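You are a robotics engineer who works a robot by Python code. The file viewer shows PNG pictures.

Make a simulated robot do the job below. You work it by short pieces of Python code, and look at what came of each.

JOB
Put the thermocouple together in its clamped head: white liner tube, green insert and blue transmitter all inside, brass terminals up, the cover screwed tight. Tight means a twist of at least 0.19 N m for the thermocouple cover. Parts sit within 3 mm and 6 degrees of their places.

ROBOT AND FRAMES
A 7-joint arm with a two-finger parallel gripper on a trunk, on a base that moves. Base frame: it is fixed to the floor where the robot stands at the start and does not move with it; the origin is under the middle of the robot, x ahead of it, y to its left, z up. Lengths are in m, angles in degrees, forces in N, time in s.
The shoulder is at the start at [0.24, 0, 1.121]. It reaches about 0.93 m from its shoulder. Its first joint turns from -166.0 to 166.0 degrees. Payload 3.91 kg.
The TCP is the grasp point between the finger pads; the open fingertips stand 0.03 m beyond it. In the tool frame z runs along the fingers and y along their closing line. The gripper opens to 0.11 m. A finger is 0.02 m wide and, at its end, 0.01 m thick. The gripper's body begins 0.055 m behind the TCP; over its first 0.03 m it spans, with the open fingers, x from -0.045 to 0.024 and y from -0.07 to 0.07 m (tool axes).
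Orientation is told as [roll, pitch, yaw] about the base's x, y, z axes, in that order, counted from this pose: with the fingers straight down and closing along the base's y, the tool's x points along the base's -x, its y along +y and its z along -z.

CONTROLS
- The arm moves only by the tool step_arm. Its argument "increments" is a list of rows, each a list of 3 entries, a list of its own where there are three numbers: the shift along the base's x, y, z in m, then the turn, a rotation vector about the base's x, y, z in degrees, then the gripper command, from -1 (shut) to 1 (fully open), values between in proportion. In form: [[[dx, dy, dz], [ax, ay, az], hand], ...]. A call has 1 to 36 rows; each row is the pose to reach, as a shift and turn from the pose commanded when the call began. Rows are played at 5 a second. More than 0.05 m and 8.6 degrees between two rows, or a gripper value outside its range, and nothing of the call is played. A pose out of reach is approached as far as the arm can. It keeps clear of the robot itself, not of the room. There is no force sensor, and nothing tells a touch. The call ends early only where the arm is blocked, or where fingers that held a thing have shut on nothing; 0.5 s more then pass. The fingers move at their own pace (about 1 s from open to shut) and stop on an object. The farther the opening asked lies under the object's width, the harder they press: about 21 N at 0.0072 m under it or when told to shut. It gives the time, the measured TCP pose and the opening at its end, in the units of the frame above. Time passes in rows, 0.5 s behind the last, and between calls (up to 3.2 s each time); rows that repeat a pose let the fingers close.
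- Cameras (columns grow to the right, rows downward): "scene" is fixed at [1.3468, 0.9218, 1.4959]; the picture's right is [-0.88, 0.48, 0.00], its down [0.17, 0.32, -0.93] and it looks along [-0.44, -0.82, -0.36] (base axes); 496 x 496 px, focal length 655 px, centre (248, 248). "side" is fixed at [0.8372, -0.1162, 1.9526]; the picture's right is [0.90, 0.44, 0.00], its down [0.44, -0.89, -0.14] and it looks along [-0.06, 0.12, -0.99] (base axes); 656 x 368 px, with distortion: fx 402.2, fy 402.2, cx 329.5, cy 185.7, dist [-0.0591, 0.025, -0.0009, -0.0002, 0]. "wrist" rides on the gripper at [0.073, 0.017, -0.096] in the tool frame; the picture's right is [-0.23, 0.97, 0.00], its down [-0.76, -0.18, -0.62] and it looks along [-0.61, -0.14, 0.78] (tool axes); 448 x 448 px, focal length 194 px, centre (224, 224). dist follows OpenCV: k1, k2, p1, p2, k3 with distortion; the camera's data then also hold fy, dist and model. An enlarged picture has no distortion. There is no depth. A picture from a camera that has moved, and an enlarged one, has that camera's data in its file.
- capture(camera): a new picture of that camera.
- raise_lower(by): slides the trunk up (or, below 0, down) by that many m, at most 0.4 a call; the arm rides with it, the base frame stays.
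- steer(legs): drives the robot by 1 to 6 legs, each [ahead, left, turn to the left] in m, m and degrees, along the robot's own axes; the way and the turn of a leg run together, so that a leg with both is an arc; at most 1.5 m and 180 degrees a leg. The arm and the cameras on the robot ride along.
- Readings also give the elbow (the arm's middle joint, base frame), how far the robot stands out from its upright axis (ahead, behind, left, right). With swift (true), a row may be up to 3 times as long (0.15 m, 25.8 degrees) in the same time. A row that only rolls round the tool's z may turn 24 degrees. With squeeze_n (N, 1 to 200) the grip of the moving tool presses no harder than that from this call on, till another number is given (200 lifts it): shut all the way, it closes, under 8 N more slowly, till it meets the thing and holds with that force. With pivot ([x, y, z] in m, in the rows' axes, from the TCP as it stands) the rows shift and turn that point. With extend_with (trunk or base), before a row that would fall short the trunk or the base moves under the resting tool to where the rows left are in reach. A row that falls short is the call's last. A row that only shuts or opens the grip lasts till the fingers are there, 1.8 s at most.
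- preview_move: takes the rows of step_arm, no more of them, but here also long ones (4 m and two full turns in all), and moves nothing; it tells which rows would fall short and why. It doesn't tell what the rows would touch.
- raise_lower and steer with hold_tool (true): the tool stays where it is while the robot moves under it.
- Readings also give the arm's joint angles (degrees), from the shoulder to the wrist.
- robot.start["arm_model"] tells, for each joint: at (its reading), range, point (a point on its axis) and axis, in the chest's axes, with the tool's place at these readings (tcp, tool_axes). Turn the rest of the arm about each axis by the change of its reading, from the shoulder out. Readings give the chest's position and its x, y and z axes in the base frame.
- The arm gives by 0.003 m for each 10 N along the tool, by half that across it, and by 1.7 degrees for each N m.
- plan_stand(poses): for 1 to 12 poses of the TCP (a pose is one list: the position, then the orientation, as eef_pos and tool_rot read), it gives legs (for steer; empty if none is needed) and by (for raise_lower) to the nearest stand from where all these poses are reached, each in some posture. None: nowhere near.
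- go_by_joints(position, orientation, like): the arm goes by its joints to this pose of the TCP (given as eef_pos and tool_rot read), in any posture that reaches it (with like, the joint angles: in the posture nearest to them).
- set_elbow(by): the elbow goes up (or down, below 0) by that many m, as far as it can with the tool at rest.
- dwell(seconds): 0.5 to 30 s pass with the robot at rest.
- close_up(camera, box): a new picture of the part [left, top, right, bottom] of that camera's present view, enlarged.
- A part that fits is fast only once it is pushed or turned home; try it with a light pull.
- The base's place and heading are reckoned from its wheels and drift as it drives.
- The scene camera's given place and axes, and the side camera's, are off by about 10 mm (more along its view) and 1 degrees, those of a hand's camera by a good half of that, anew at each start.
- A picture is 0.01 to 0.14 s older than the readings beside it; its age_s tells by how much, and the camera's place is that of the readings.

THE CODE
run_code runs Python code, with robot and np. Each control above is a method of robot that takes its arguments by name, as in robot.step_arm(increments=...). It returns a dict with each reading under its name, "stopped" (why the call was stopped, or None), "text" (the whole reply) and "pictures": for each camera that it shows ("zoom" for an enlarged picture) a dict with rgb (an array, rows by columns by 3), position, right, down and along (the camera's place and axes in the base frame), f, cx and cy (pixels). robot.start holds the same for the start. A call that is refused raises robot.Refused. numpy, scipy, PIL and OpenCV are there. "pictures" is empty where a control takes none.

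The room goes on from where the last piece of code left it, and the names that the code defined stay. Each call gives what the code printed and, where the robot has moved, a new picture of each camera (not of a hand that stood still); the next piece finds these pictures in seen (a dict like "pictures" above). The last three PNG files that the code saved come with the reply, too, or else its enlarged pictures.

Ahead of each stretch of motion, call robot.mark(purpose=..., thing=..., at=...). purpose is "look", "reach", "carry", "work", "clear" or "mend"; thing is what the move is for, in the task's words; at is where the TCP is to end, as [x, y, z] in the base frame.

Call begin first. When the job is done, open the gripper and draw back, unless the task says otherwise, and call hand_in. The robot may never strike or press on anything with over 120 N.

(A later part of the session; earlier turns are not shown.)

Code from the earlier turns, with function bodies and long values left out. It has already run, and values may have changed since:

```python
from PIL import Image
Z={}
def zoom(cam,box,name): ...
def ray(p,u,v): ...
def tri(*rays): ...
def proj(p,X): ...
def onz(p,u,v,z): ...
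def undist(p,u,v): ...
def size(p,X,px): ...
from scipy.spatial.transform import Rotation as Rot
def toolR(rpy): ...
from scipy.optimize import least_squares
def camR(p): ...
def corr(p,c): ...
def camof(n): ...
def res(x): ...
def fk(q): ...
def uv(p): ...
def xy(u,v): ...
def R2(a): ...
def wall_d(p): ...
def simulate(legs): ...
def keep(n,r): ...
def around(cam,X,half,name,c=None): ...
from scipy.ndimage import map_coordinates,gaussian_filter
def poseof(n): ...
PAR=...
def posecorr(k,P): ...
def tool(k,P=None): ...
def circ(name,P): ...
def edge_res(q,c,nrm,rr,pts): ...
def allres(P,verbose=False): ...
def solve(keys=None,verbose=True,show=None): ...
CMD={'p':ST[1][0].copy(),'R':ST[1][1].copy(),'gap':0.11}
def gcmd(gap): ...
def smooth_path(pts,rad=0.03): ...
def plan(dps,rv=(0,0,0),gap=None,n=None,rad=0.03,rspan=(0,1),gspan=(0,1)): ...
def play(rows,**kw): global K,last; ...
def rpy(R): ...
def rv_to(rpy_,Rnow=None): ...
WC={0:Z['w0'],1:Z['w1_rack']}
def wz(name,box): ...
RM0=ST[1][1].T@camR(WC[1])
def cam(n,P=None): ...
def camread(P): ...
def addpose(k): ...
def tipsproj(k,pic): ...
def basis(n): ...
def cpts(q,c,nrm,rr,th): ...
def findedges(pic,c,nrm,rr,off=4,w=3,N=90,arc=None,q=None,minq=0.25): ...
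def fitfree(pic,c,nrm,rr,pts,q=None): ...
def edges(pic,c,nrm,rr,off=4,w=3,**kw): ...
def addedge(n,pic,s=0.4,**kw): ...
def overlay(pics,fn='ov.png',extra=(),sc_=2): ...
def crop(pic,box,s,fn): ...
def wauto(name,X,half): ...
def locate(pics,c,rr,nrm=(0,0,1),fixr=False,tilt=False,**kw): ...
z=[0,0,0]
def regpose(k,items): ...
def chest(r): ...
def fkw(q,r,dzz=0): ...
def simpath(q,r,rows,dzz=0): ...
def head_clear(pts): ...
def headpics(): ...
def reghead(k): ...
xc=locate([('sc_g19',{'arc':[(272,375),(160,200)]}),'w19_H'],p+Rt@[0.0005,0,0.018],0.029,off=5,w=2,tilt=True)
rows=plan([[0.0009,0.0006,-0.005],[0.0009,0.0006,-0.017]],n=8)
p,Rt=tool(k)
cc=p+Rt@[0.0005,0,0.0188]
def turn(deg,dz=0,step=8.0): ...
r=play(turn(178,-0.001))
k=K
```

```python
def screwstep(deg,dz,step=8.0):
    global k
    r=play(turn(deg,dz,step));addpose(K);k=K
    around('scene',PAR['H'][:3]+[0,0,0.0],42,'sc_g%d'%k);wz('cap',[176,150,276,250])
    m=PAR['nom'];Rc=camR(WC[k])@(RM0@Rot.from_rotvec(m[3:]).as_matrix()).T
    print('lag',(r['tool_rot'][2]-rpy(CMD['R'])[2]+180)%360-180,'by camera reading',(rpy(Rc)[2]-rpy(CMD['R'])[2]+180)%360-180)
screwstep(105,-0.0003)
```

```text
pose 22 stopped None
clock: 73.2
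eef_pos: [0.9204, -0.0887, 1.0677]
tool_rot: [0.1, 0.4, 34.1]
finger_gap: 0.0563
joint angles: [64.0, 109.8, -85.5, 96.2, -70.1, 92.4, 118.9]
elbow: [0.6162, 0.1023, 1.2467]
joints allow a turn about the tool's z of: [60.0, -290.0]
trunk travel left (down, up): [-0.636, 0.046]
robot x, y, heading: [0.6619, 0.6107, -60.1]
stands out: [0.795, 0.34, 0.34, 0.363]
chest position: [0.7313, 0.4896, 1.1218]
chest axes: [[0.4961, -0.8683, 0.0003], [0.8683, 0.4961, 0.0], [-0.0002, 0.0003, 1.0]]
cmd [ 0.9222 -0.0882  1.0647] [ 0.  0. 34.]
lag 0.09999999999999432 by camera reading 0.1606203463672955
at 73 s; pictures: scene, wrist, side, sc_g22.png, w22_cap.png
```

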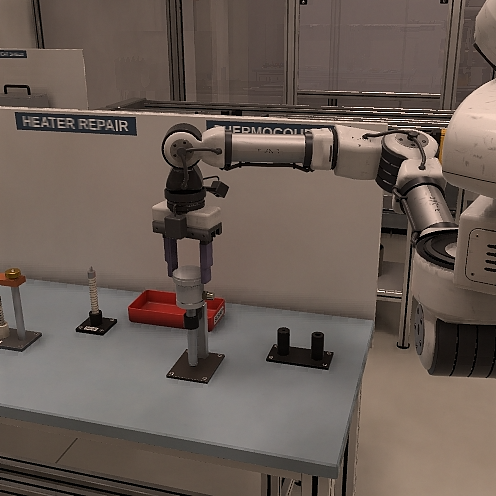

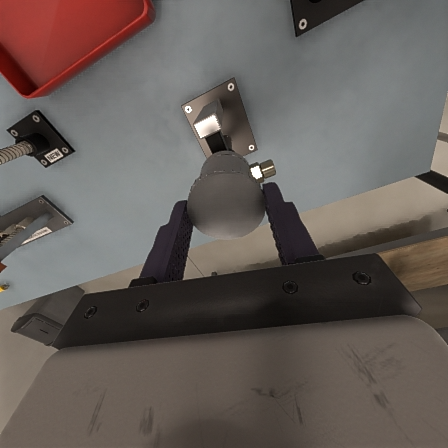

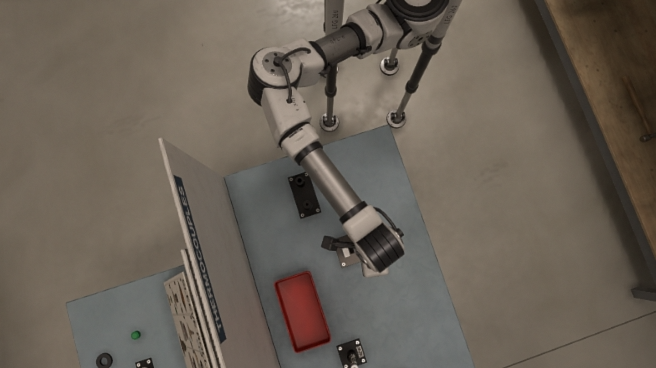

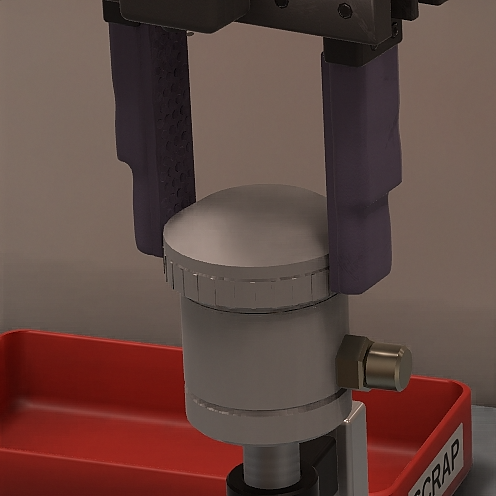

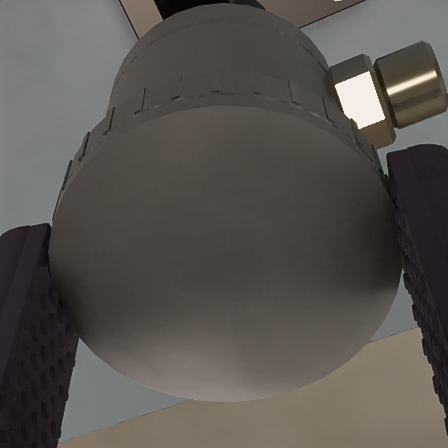

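```python
screwstep(47,0.0)
```

```text
pose 23 stopped None
clock: 74.9
eef_pos: [0.9203, -0.0888, 1.0674]
tool_rot: [-0.1, 0.1, -12.7]
finger_gap: 0.0563
joint angles: [64.3, 114.0, -89.3, 96.2, -66.1, 88.2, 164.1]
elbow: [0.6207, 0.109, 1.2712]
joints allow a turn about the tool's z of: [10.0, -340.0]
trunk travel left (down, up): [-0.636, 0.046]
robot x, y, heading: [0.6619, 0.6107, -60.1]
stands out: [0.795, 0.34, 0.34, 0.358]
chest position: [0.73, 0.4892, 1.1223]
chest axes: [[0.4962, -0.8682, 0.0004], [0.8682, 0.4962, 0.0001], [-0.0003, 0.0003, 1.0]]
cmd [ 0.9222 -0.0882  1.0647] [  0.   0. -13.]
lag 0.30000000000001137 by camera reading 0.2813525456647028
at 75 s; pictures: scene, wrist, side, sc_g23.png, w23_cap.png
```

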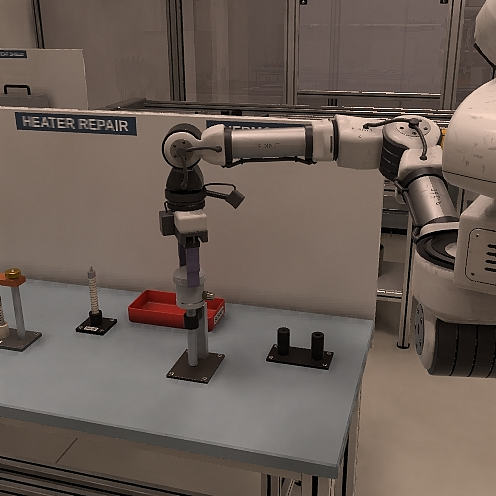

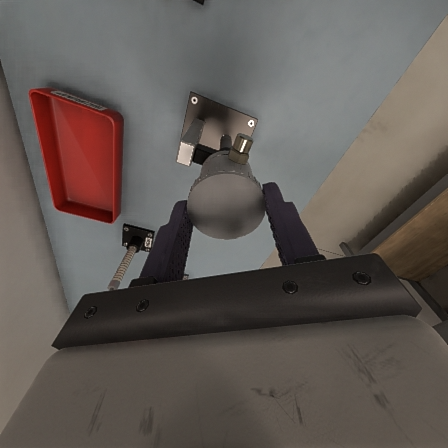

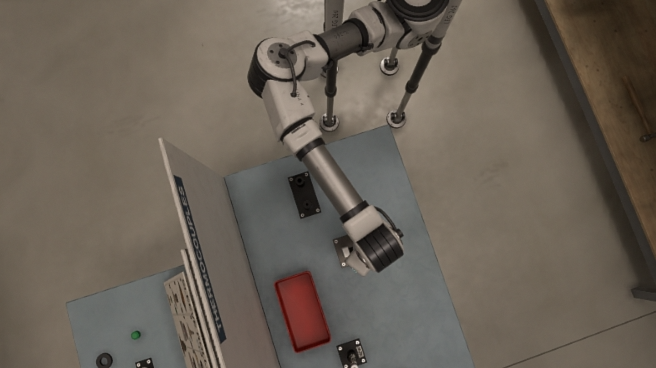

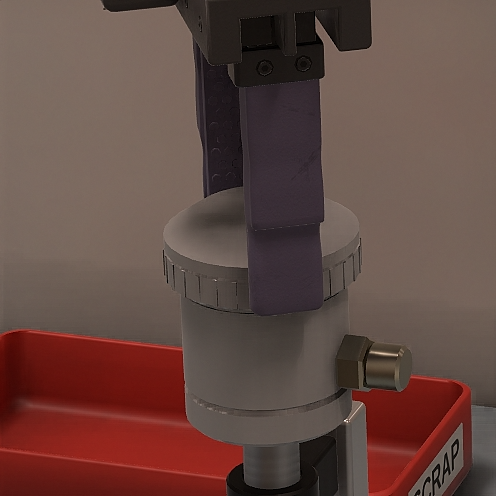

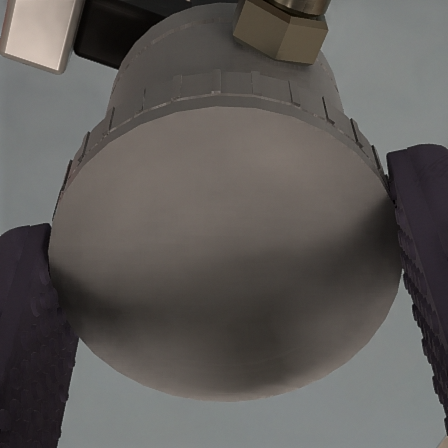

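```python
robot.mark(purpose='work',thing='thermocouple cover',at=[0.9218,-0.0893,1.0655])
sh_=[0.0002,-0.0003,0.0015];g=gcmd(0.076)
rows=[[sh_,z,gcmd(0.062)],[sh_,z,g]]
w=np.array([.4,.8,1,1,1,1,1,1,.8,.4]);f=np.cumsum(w)/w.sum()
rows+=[[sh_,[0,0,float(178*a)],g] for a in f]
rows[-1][2]=gcmd(0.07)
r=play(rows);addpose(K);k=K
around('scene',PAR['H'][:3]+[0,0,0.0],42,'sc_g%d'%k);wz('cap',[166,140,286,260])
```

```text
pose 24 stopped None
clock: 78.0
eef_pos: [0.9232, -0.0897, 1.065]
tool_rot: [-0.1, -0.1, 165.3]
finger_gap: 0.0692
joint angles: [62.9, 102.0, -78.9, 96.1, -76.6, 99.6, -10.1]
elbow: [0.6174, 0.0914, 1.2033]
joints allow a turn about the tool's z of: [190.0, -160.0]
trunk travel left (down, up): [-0.636, 0.046]
robot x, y, heading: [0.6619, 0.6108, -60.1]
stands out: [0.828, 0.34, 0.34, 0.366]
chest position: [0.7294, 0.4888, 1.1209]
chest axes: [[0.4961, -0.8682, 0.0], [0.8682, 0.4961, 0.0], [0.0, 0.0, 1.0]]
cmd [ 0.9224 -0.0885  1.0662] [  0.   0. 165.]
at 78 s; pictures: scene, wrist, side, sc_g24.png, w24_cap.png
```

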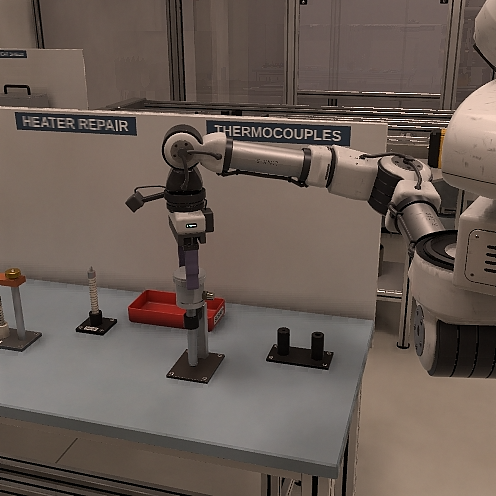

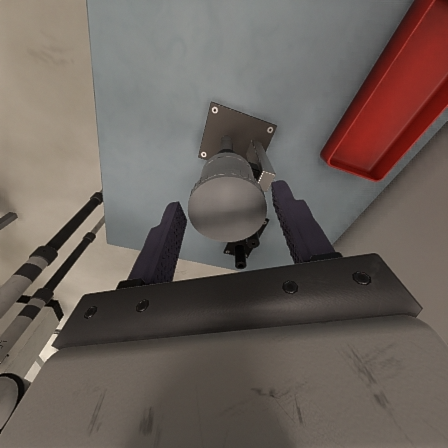

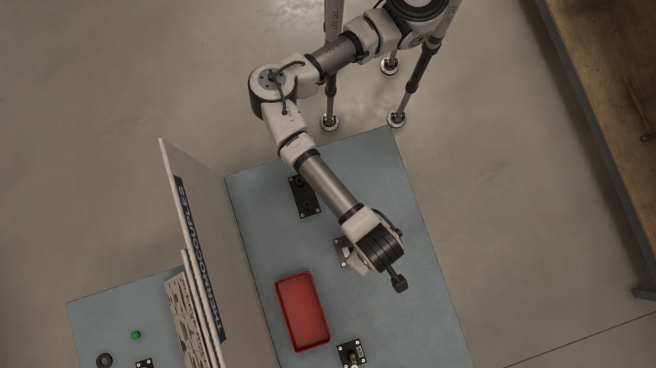

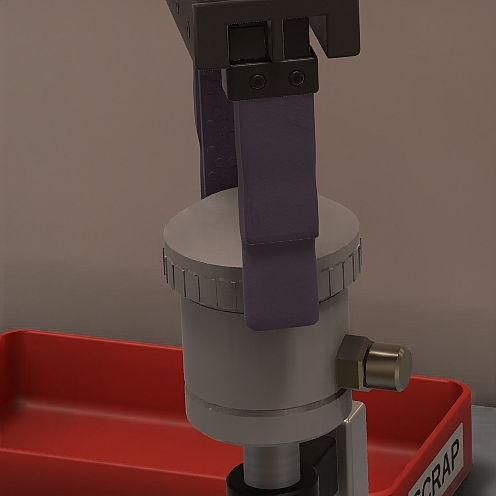

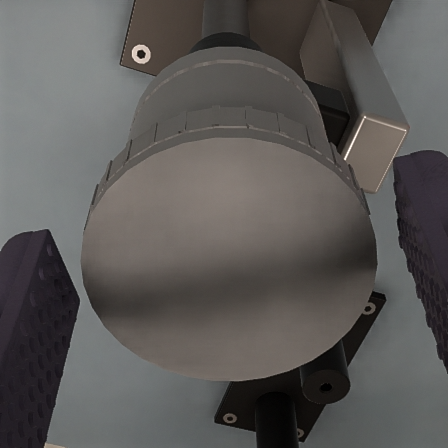

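```python
wauto('hb',[0.91,-0.09,0.857],50)
regpose(k,[('h3','w%d_hb'%k,{}),('h4','w%d_hb'%k,{}),('h1','w%d_hb'%k,{})])
e=np.r_[PAR['H'][:2]-tool(k)[0][:2],0]*0.7;print(e)
e=np.clip(e,-0.0012,0.0012)
rows=[[e.tolist(),z,gcmd(0.064)],[e.tolist(),z,-1]]
r=play(rows);addpose(K);k=K;wz('cap',[176,150,276,250])
screwstep(60,-0.0008)
```

```text
h3 w24_hb 90 d mm [ 0.05 -0.58  0.  ] r 3.99 med 0.02
cost 184.2016946949246
h3 w24_hb 90 d mm [ 0.   -0.01  0.  ] r 4.01 med 0.01
h4 w24_hb 90 d mm [-0.01 -0.26  0.  ] r 4.02 med 0.19
h1 w24_hb 90 d mm [-0.19  0.02  0.  ] r 4.02 med 0.01
cost 185.89299950595066
p24 [-0.      0.0004  0.0004  0.0007 -0.0001  0.0004] [0.24 0.23 0.3  1.07 1.09 0.79]
tool 24 [ 0.9232 -0.0893  1.0654] [ -0.1407  -0.1063 165.3225] minus cmd [ 0.0008 -0.0008 -0.0008]
[-0.0009  0.      0.    ]
pose 25 stopped None
clock: 79.4
eef_pos: [0.9207, -0.0891, 1.0651]
tool_rot: [-0.2, -0.1, 165.3]
finger_gap: 0.0566
joint angles: [63.0, 102.0, -78.9, 96.1, -76.6, 99.7, -10.2]
elbow: [0.6148, 0.0892, 1.2005]
joints allow a turn about the tool's z of: [190.0, -160.0]
trunk travel left (down, up): [-0.636, 0.046]
robot x, y, heading: [0.6619, 0.6107, -60.1]
stands out: [0.827, 0.34, 0.34, 0.366]
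chest position: [0.7294, 0.4888, 1.1209]
chest axes: [[0.4961, -0.8682, 0.0], [0.8682, 0.4961, 0.0], [0.0, 0.0, 1.0]]
cmd [ 0.9215 -0.0885  1.0662] [  0.   0. 165.]
pose 26 stopped None
clock: 81.6
eef_pos: [0.9206, -0.0891, 1.0647]
tool_rot: [-0.2, 0.1, 105.0]
finger_gap: 0.0566
joint angles: [64.0, 106.8, -83.0, 96.3, -72.5, 94.7, 48.9]
elbow: [0.6147, 0.0978, 1.2296]
joints allow a turn about the tool's z of: [130.0, -220.0]
trunk travel left (down, up): [-0.636, 0.046]
robot x, y, heading: [0.6619, 0.6108, -60.1]
stands out: [0.831, 0.34, 0.34, 0.366]
chest position: [0.7294, 0.4888, 1.1208]
chest axes: [[0.4962, -0.8682, 0.0], [0.8682, 0.4962, 0.0], [0.0, 0.0, 1.0]]
cmd [ 0.9215 -0.0885  1.0654] [  0.   0. 105.]
lag 0.0 by camera reading -0.07187756592276173
at 82 s; pictures: scene, wrist, side, w25_cap.png, sc_g26.png, w26_cap.png
```

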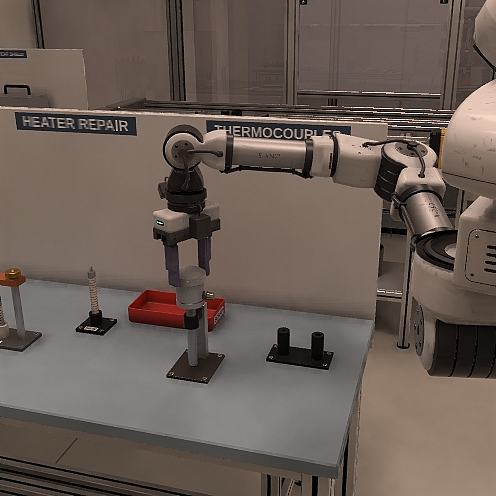

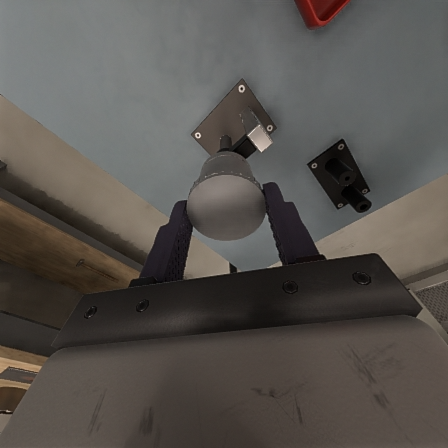

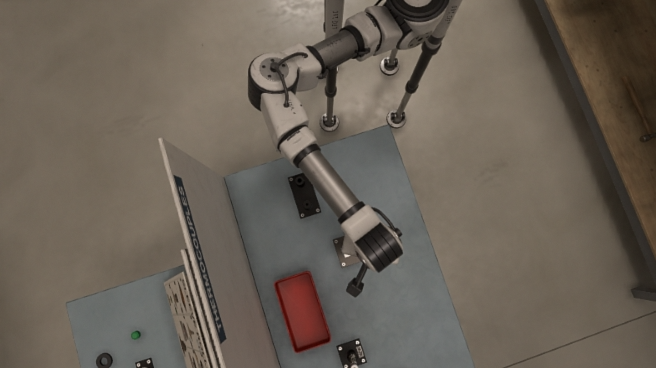

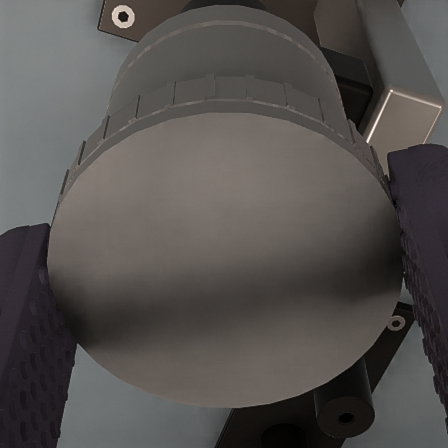

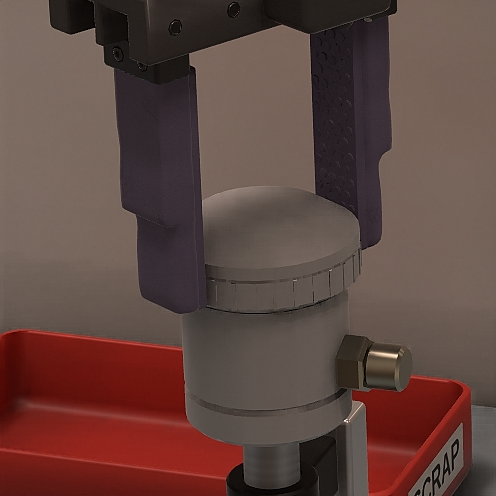

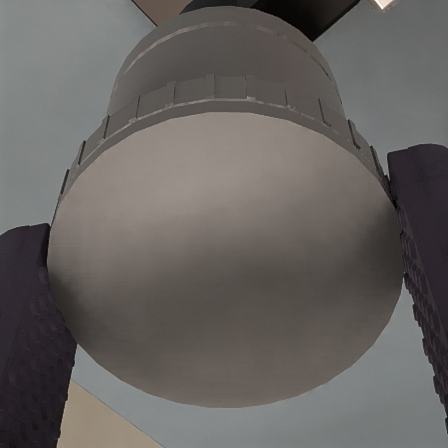

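```python
screwstep(112,-0.0007)
def capz(k):
    q=cam('sc_g%d'%k);im=gaussian_filter(q['rgb'].astype(float),(0.8,0.8,0))
    return im
ims=[Z['sc_g%d'%j]['rgb'][170:340,150:375] for j in(20,21,22,24,26,27)]
Image.fromarray(np.vstack([np.hstack(ims[:3]),np.hstack(ims[3:])])).resize((1350,680),Image.BICUBIC).save('c1.png')
```

```text
pose 27 stopped None
clock: 84.9
eef_pos: [0.9221, -0.0891, 1.0645]
tool_rot: [0.0, 0.1, -6.8]
finger_gap: 0.0566
joint angles: [64.4, 111.5, -87.3, 96.4, -68.4, 90.2, 159.1]
elbow: [0.6196, 0.1079, 1.2559]
joints allow a turn about the tool's z of: [10.0, -330.0]
trunk travel left (down, up): [-0.636, 0.046]
robot x, y, heading: [0.6619, 0.6108, -60.1]
stands out: [0.797, 0.34, 0.34, 0.362]
chest position: [0.7298, 0.4891, 1.1226]
chest axes: [[0.4962, -0.8682, 0.0], [0.8682, 0.4962, 0.0], [0.0, 0.0, 1.0]]
cmd [ 0.9215 -0.0885  1.0647] [ 0.  0. -7.]
lag 0.19999999999998863 by camera reading 0.2790459412140649
at 85 s; pictures: scene, wrist, side, sc_g27.png, w27_cap.png, c1.png
```

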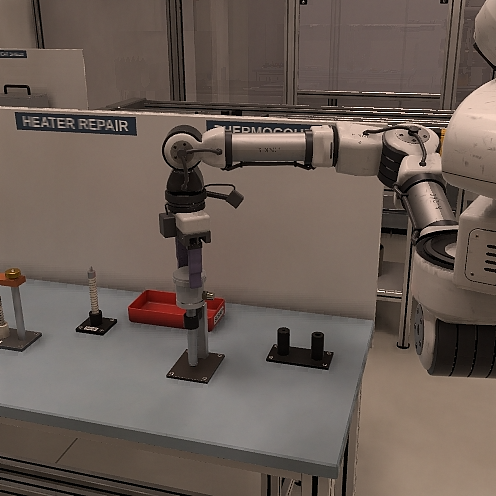

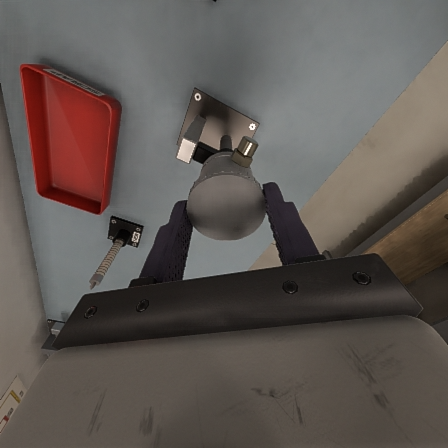

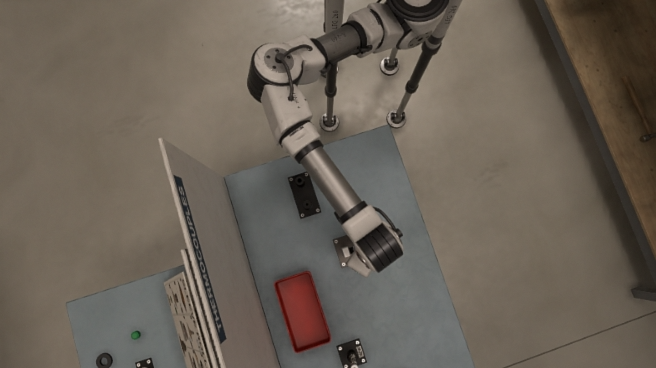

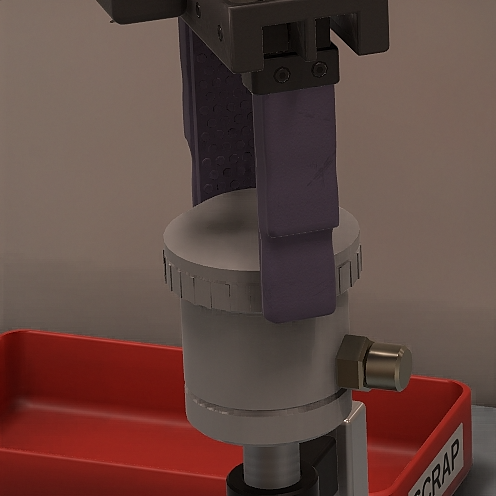

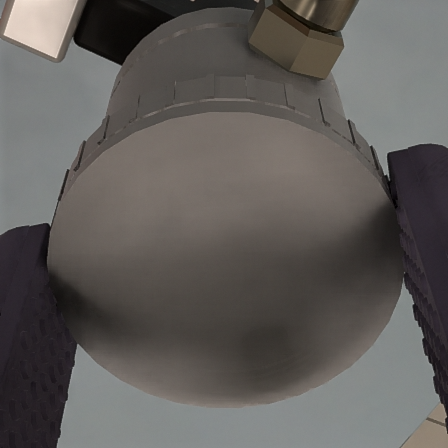

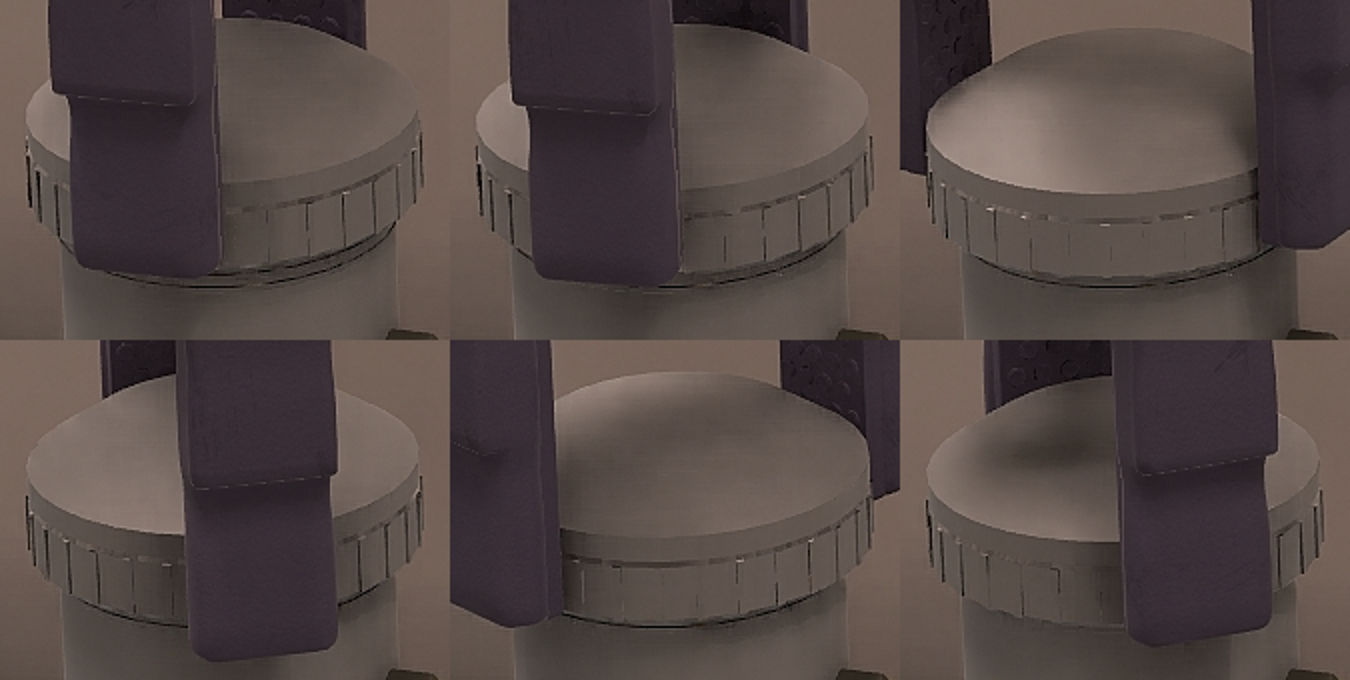

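```python
robot.mark(purpose='work',thing='thermocouple cover',at=[0.9218,-0.0893,1.064])
sh_=[0.0,0.0,0.0003];g=gcmd(0.076)
rows=[[sh_,z,gcmd(0.062)],[sh_,z,g]]
w=np.array([.4,.8]+[1]*9+[.8,.4]);f=np.cumsum(w)/w.sum()
rows+=[[sh_,[0,0,float(255*a)],g] for a in f]
rows[-1][2]=gcmd(0.07)
rows+=[[sh_,[0,0,255.],-1]]
pv=robot.preview_move(increments=rows)['text'];print(pv)
if 'every row is in reach' in pv:
    r=play(rows);addpose(K);k=K;wz('cap',[176,150,276,250])
    screwstep(60,-0.0008)
```

```text
every row is in reach
pose 28 stopped None
clock: 90.0
eef_pos: [0.9221, -0.0889, 1.0644]
tool_rot: [0.2, -0.3, -111.8]
finger_gap: 0.0566
joint angles: [63.1, 100.8, -78.0, 96.7, -77.9, 100.2, -92.6]
elbow: [0.6119, 0.0882, 1.1984]
joints allow a turn about the tool's z of: [270.0, -80.0]
trunk travel left (down, up): [-0.636, 0.046]
robot x, y, heading: [0.6618, 0.6108, -60.1]
stands out: [0.796, 0.34, 0.34, 0.367]
chest position: [0.7298, 0.4891, 1.1231]
chest axes: [[0.4961, -0.8682, 0.0], [0.8682, 0.4961, 0.0], [0.0, 0.0, 1.0]]
cmd [ 0.9215 -0.0885  1.065 ] [   0.    0. -112.]
pose 29 stopped None
clock: 92.2
eef_pos: [0.9222, -0.089, 1.064]
tool_rot: [0.2, 0.2, -172.0]
finger_gap: 0.0568
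joint angles: [63.9, 105.0, -81.7, 96.7, -74.2, 96.0, -33.5]
elbow: [0.6168, 0.0953, 1.2216]
joints allow a turn about the tool's z of: [210.0, -140.0]
trunk travel left (down, up): [-0.636, 0.046]
robot x, y, heading: [0.6619, 0.6107, -60.0]
stands out: [0.804, 0.34, 0.34, 0.368]
chest position: [0.7301, 0.4889, 1.123]
chest axes: [[0.4963, -0.8682, -0.0003], [0.8682, 0.4963, -0.0001], [0.0002, -0.0002, 1.0]]
cmd [ 0.9215 -0.0885  1.0642] [   0.    0. -172.]
lag 0.0 by camera reading 0.042677668216555276
at 92 s; pictures: scene, wrist, side, w28_cap.png, sc_g29.png, w29_cap.png
```

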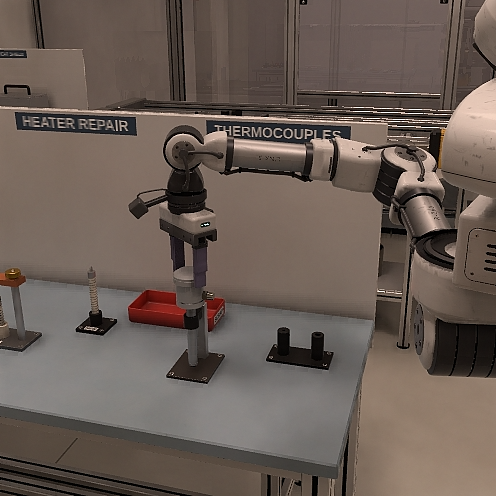

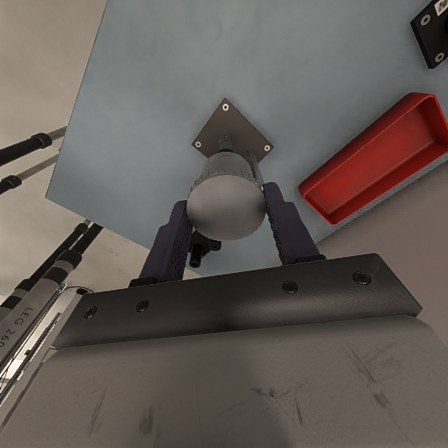

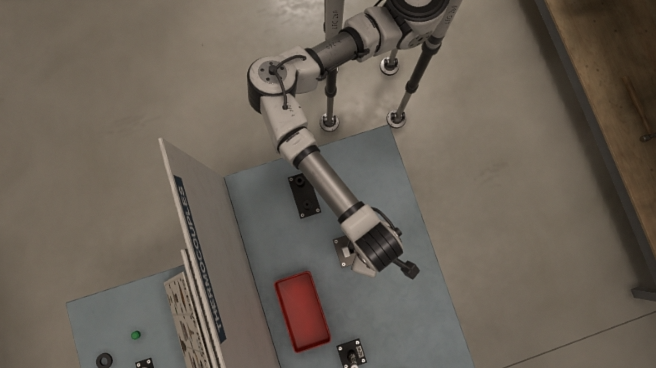

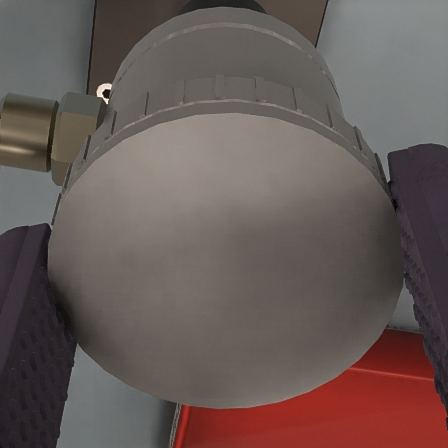

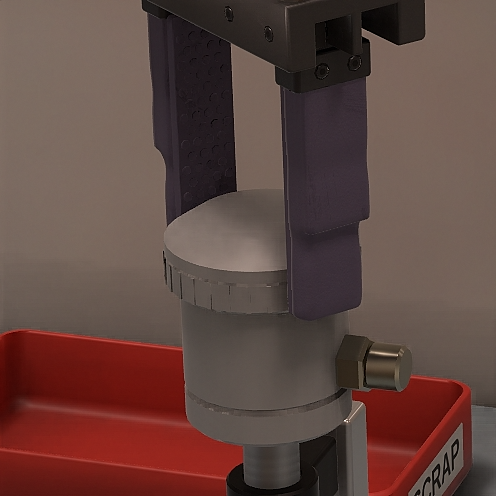

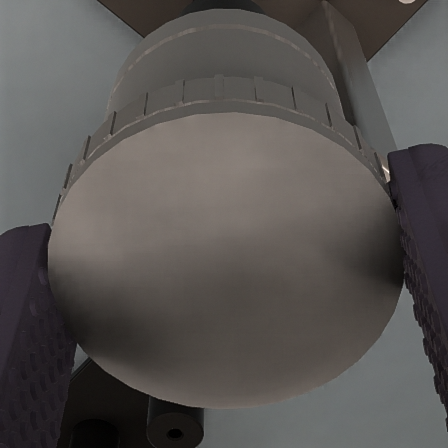

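```python
screwstep(85,-0.0005)
```

```text
pose 30 stopped None
clock: 94.9
eef_pos: [0.9219, -0.089, 1.0636]
tool_rot: [0.1, 0.1, 103.0]
finger_gap: 0.0568
joint angles: [64.3, 110.4, -86.4, 96.5, -69.5, 91.1, 49.7]
elbow: [0.6155, 0.1072, 1.2492]
joints allow a turn about the tool's z of: [120.0, -220.0]
trunk travel left (down, up): [-0.636, 0.046]
robot x, y, heading: [0.6619, 0.6107, -60.1]
stands out: [0.83, 0.34, 0.34, 0.363]
chest position: [0.7297, 0.4892, 1.1223]
chest axes: [[0.4961, -0.8682, 0.0002], [0.8682, 0.4961, 0.0], [-0.0001, 0.0001, 1.0]]
cmd [ 0.9215 -0.0885  1.0637] [  0.   0. 103.]
lag 0.0 by camera reading 0.07411417184897573
at 95 s; pictures: scene, wrist, side, sc_g30.png, w30_cap.png
```

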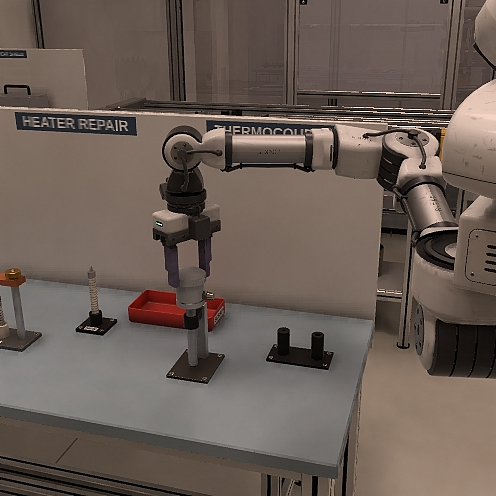

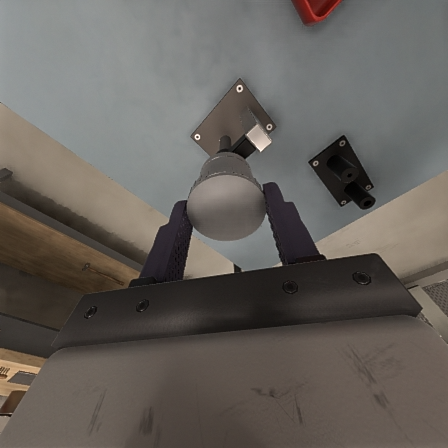

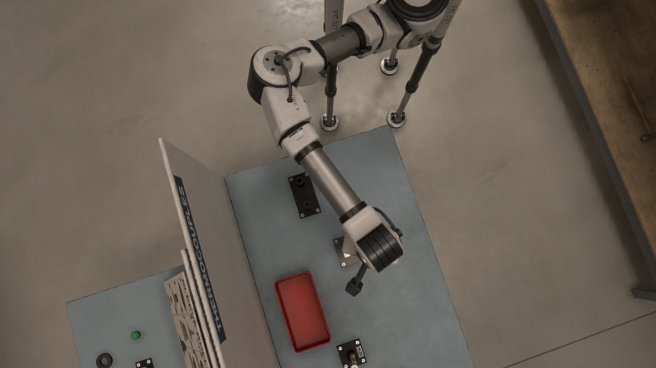

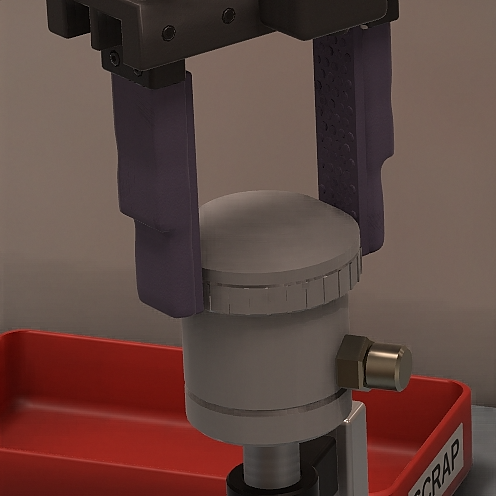

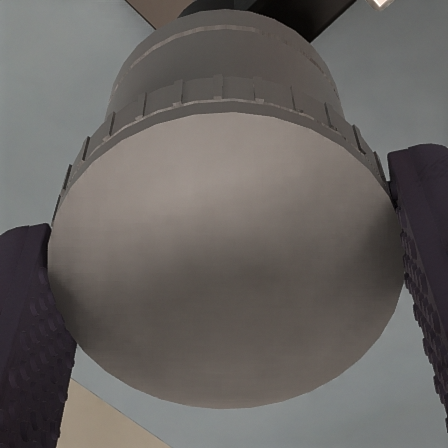

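```python
screwstep(85,-0.0005)
```

```text
pose 31 stopped None
clock: 97.6
eef_pos: [0.922, -0.0889, 1.0636]
tool_rot: [-0.2, -0.1, 18.2]
finger_gap: 0.0567
joint angles: [64.3, 109.2, -85.4, 96.6, -70.4, 91.9, 135.0]
elbow: [0.6157, 0.1043, 1.2414]
joints allow a turn about the tool's z of: [40.0, -310.0]
trunk travel left (down, up): [-0.636, 0.046]
robot x, y, heading: [0.6618, 0.6108, -60.1]
stands out: [0.797, 0.34, 0.34, 0.365]
chest position: [0.7303, 0.4897, 1.1206]
chest axes: [[0.4961, -0.8683, 0.0001], [0.8683, 0.4961, 0.0], [0.0, 0.0001, 1.0]]
cmd [ 0.9215 -0.0885  1.0632] [ 0.  0. 18.]
lag 0.19999999999998863 by camera reading 0.23556636900795525
at 98 s; pictures: scene, wrist, side, sc_g31.png, w31_cap.png
```

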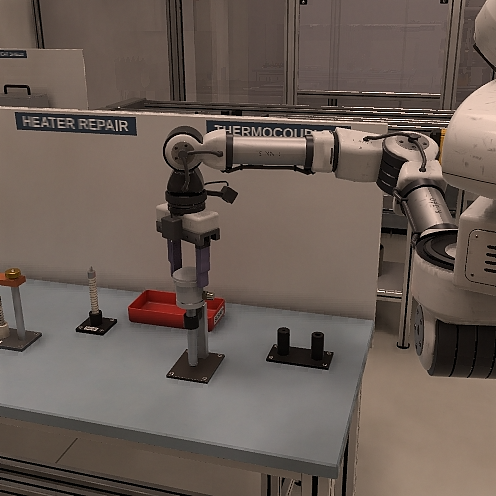

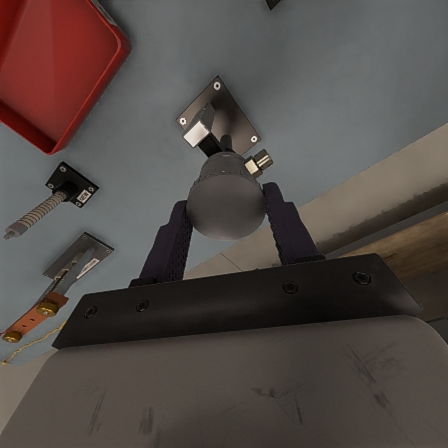

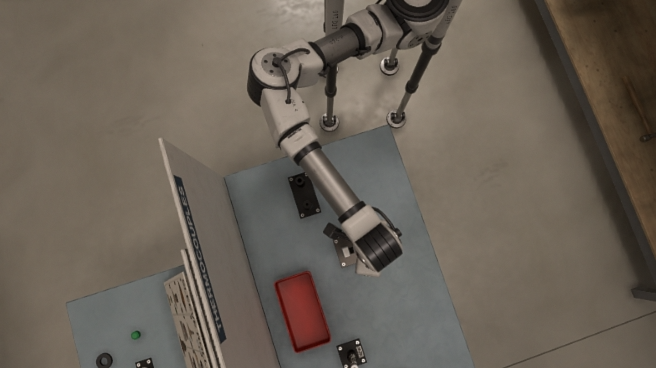

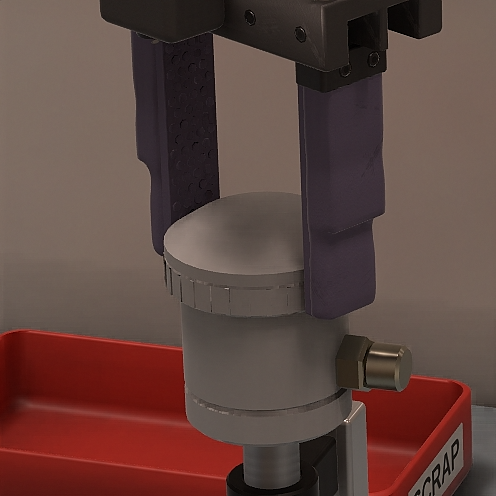

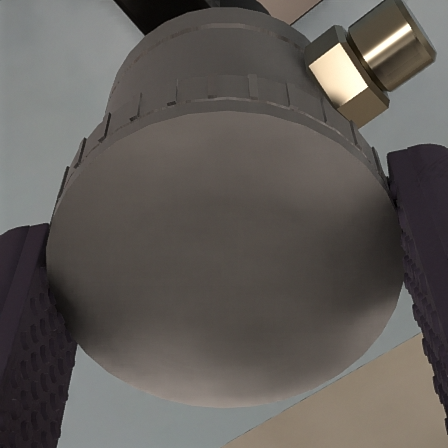

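```python
def capframe(k,guess=(0,0,0.017)):
    pic='w%d_cap'%k;p,Rt=tool(k);nrm=-Rt[:,2]
    pts,c,rr,e=edges(pic,p+Rt@np.array(guess),nrm,0.029,off=8,w=3,arc=[(30,150),(200,340)])
    s=least_squares(lambda x:edge_res(cam(pic),x,nrm,0.02895,pts),c,x_scale=.001,loss='cauchy',f_scale=.5)
    return s.x,Rt,Rt.T@(s.x-p)
def unwrap(k,A=np.arange(-55,55,.1)):
    c,Rt,ct=capframe(k);zz=np.arange(-0.001,0.014,0.00015);a=np.radians(A)
    X=c+(np.stack([0.0292*np.cos(a)[None]+0*zz[:,None],0.0292*np.sin(a)[None]+0*zz[:,None],zz[:,None]+0*a[None]],-1))@Rt.T
    q=cam('w%d_cap'%k);P_=proj(q,X.reshape(-1,3)).reshape(len(zz),-1,2)
    im=map_coordinates(q['rgb'].astype(float).mean(2),[P_[...,1]-.5,P_[...,0]-.5],order=3)
    print(k,ct)
    return np.clip(128+5*(im-gaussian_filter(im,20)),0,255).astype(np.uint8)
Image.fromarray(np.vstack([unwrap(j) for j in(25,26,27,28,29,30,31)])).save('c1.png')
def capheight(k,arc):
    pic='sc_g%d'%k;best=[];q=cam(pic);im=gaussian_filter(q['rgb'].astype(float).mean(2),0.8)
    dc=np.arctan2(*(q['position']-PAR['H'][:3])[1::-1]);th=dc+np.radians(np.linspace(*arc,40))
    zs=np.arange(1.043,1.053,0.00005)
    for z_ in zs:
        P_=proj(q,np.c_[PAR['H'][0]+0.029*np.cos(th),PAR['H'][1]+0.029*np.sin(th),0*th+z_])
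        best.append(np.mean(map_coordinates(im,[P_[:,1]-1.3,P_[:,0]-.5],order=3)-map_coordinates(im,[P_[:,1]+.3,P_[:,0]-.5],order=3)))
    return zs[np.argmax(best)]
for j,deg,arc in[(20,0,(10,60)),(21,178,(10,60)),(22,283,(-50,30)),(24,330,(-60,-15)),(26,390,(-25,50)),(27,502,(-55,-5)),(29,562,(-50,10)),(30,647,(-30,50)),(31,732,(-50,20))]:
    h=capheight(j,arc);print(j,deg,round(h,5),round(h+deg/360*0.002,5))
```

```text
25 [-0.0003 -0.0001  0.0177]
26 [-0.0002 -0.0001  0.0177]
27 [-0.0002 -0.0001  0.0177]
28 [-0.0004 -0.0001  0.0176]
29 [-0.0002 -0.      0.0174]
30 [-0.0002 -0.      0.0175]
31 [ 0.     -0.0001  0.0175]
20 0 1.04575 1.04575
21 178 1.0448 1.04579
22 283 1.04805 1.04962
24 330 1.0478 1.04963
26 390 1.0436 1.04577
27 502 1.0468 1.04959
29 562 1.0465 1.04962
30 647 1.04605 1.04964
31 732 1.04555 1.04962
at 98 s; pictures: c1.png
```

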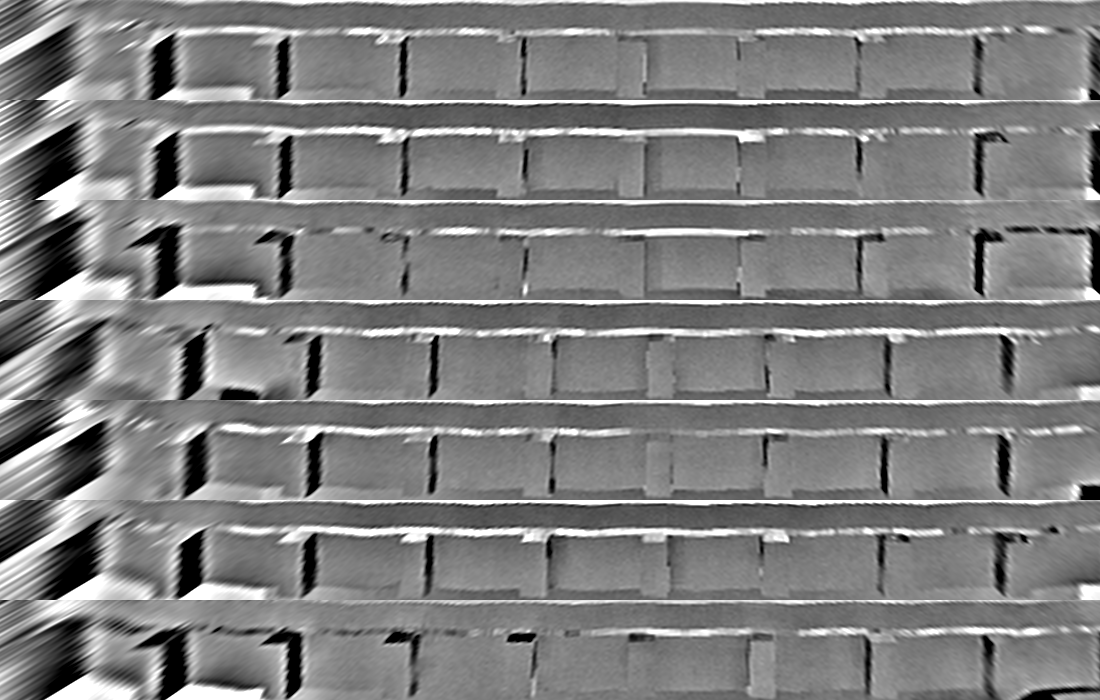

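```python
screwstep(18,-0.0001,step=4.0)
Image.fromarray(np.vstack([unwrap(j) for j in(30,31,32)])).save('c1.png')
h=capheight(32,(-50,10));print(h,h+750/360*0.002)
```

```text
pose 32 stopped None
clock: 99.1
eef_pos: [0.922, -0.089, 1.0635]
tool_rot: [-0.2, 0.0, 0.3]
finger_gap: 0.0569
joint angles: [64.5, 111.3, -87.2, 96.6, -68.6, 90.1, 152.3]
elbow: [0.6186, 0.1081, 1.2531]
joints allow a turn about the tool's z of: [20.0, -320.0]
trunk travel left (down, up): [-0.636, 0.046]
robot x, y, heading: [0.6619, 0.6107, -60.0]
stands out: [0.798, 0.34, 0.34, 0.363]
chest position: [0.7305, 0.4895, 1.1206]
chest axes: [[0.4962, -0.8682, -0.0002], [0.8682, 0.4962, -0.0001], [0.0002, -0.0001, 1.0]]
cmd [ 0.9215 -0.0885  1.0631] [-0.  0. -0.]
lag 0.30000000000001137 by camera reading 0.3105512494436482
30 [-0.0002 -0.      0.0175]
31 [ 0.     -0.0001  0.0175]
32 [ 0.0001 -0.0001  0.0173]
1.045450000000005 1.0496166666666717
at 99 s; pictures: scene, wrist, side, sc_g32.png, w32_cap.png, c1.png
```

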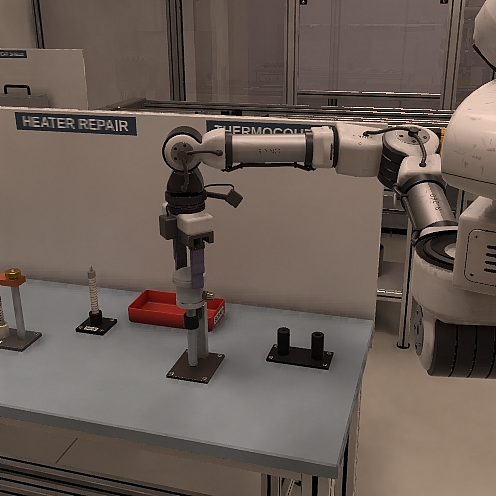

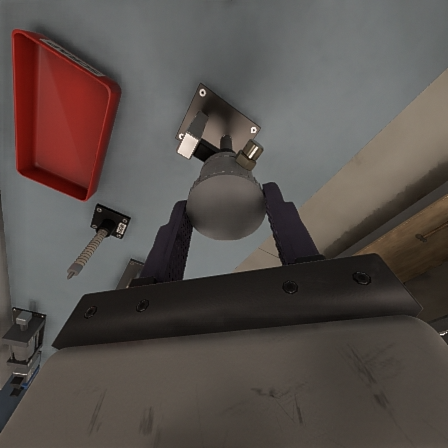

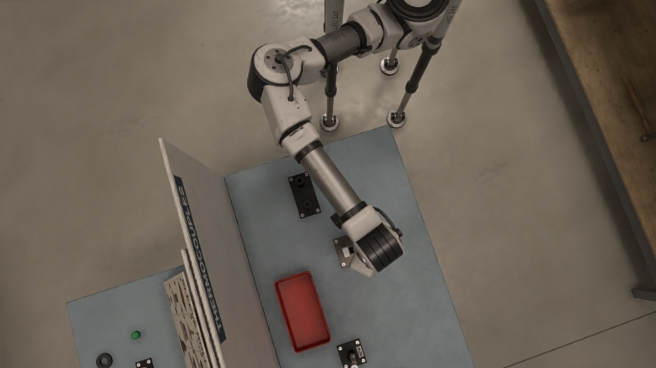

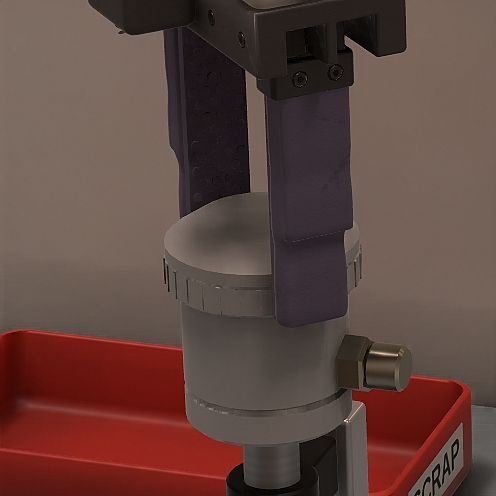

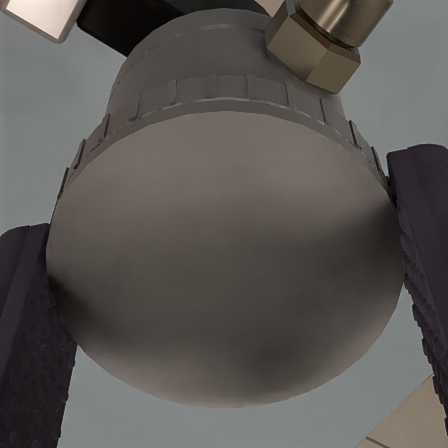

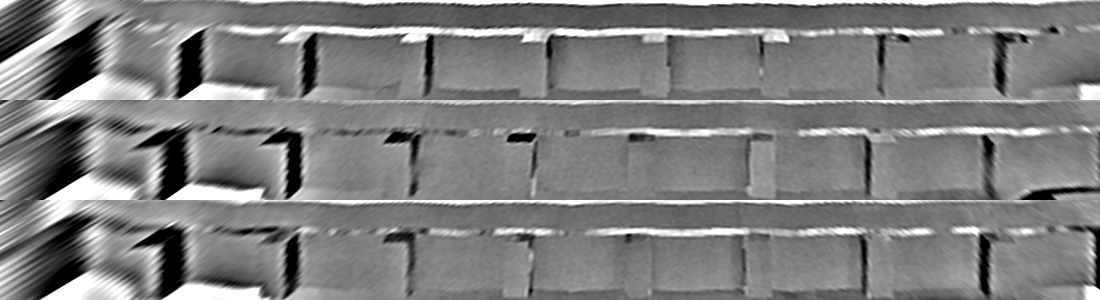

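```python
robot.mark(purpose='work',thing='thermocouple cover',at=[0.9218,-0.0893,1.0625])
def rewind(deg,sh_=(0,0,0.0003)):
    global k
    sh_=list(sh_);g=gcmd(0.076)
    rows=[[sh_,z,gcmd(0.062)],[sh_,z,g]]
    w=np.array([.4,.8]+[1]*int(np.ceil(deg/23-2.4))+[.8,.4]);f=np.cumsum(w)/w.sum()
    rows+=[[sh_,[0,0,float(deg*a)],g] for a in f]
    rows[-1][2]=gcmd(0.07)
    rows+=[[sh_,[0,0,float(deg)],-1]]
    r=play(rows);addpose(K);k=K;wz('cap',[176,150,276,250]);return r
r=rewind(270)
if r['stopped'] is None:
    screwstep(75,-0.0007)
    Image.fromarray(np.vstack([unwrap(j) for j in(K-1,K)])).save('c1.png')
    h=capheight(K,(-50,10));print(h,h+825/360*0.002)
```

```text
pose 33 stopped None
clock: 104.1
eef_pos: [0.9216, -0.089, 1.0636]
tool_rot: [0.2, -0.1, -89.9]
finger_gap: 0.0569
joint angles: [63.5, 102.5, -79.7, 96.6, -76.2, 98.3, -115.0]
elbow: [0.6122, 0.0898, 1.2034]
joints allow a turn about the tool's z of: [290.0, -50.0]
trunk travel left (down, up): [-0.636, 0.046]
robot x, y, heading: [0.6619, 0.6107, -60.1]
stands out: [0.787, 0.34, 0.34, 0.368]
chest position: [0.7291, 0.4891, 1.1214]
chest axes: [[0.4961, -0.8682, 0.0], [0.8682, 0.4961, 0.0], [0.0, 0.0, 1.0]]
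cmd [ 0.9215 -0.0885  1.0634] [  0.   0. -90.]
pose 34 stopped None
clock: 106.7
eef_pos: [0.9217, -0.089, 1.0632]
tool_rot: [0.2, 0.0, -165.0]
finger_gap: 0.0569
joint angles: [64.3, 109.3, -85.4, 96.6, -70.5, 92.0, -41.8]
elbow: [0.6153, 0.1016, 1.243]
joints allow a turn about the tool's z of: [220.0, -130.0]
trunk travel left (down, up): [-0.636, 0.046]
robot x, y, heading: [0.6619, 0.6108, -60.1]
stands out: [0.797, 0.34, 0.34, 0.365]
chest position: [0.7297, 0.4899, 1.1208]
chest axes: [[0.4962, -0.8682, 0.0], [0.8682, 0.4962, 0.0], [0.0, 0.0, 1.0]]
cmd [ 0.9215 -0.0885  1.0627] [   0.    0. -165.]
lag 2.842170943040401e-14 by camera reading 0.003887089621997575
33 [-0.0001 -0.0001  0.0173]
34 [-0.0001 -0.0001  0.0174]
1.0450500000000043 1.0496333333333376
at 107 s; pictures: scene, wrist, side, sc_g34.png, w34_cap.png, c1.png
```

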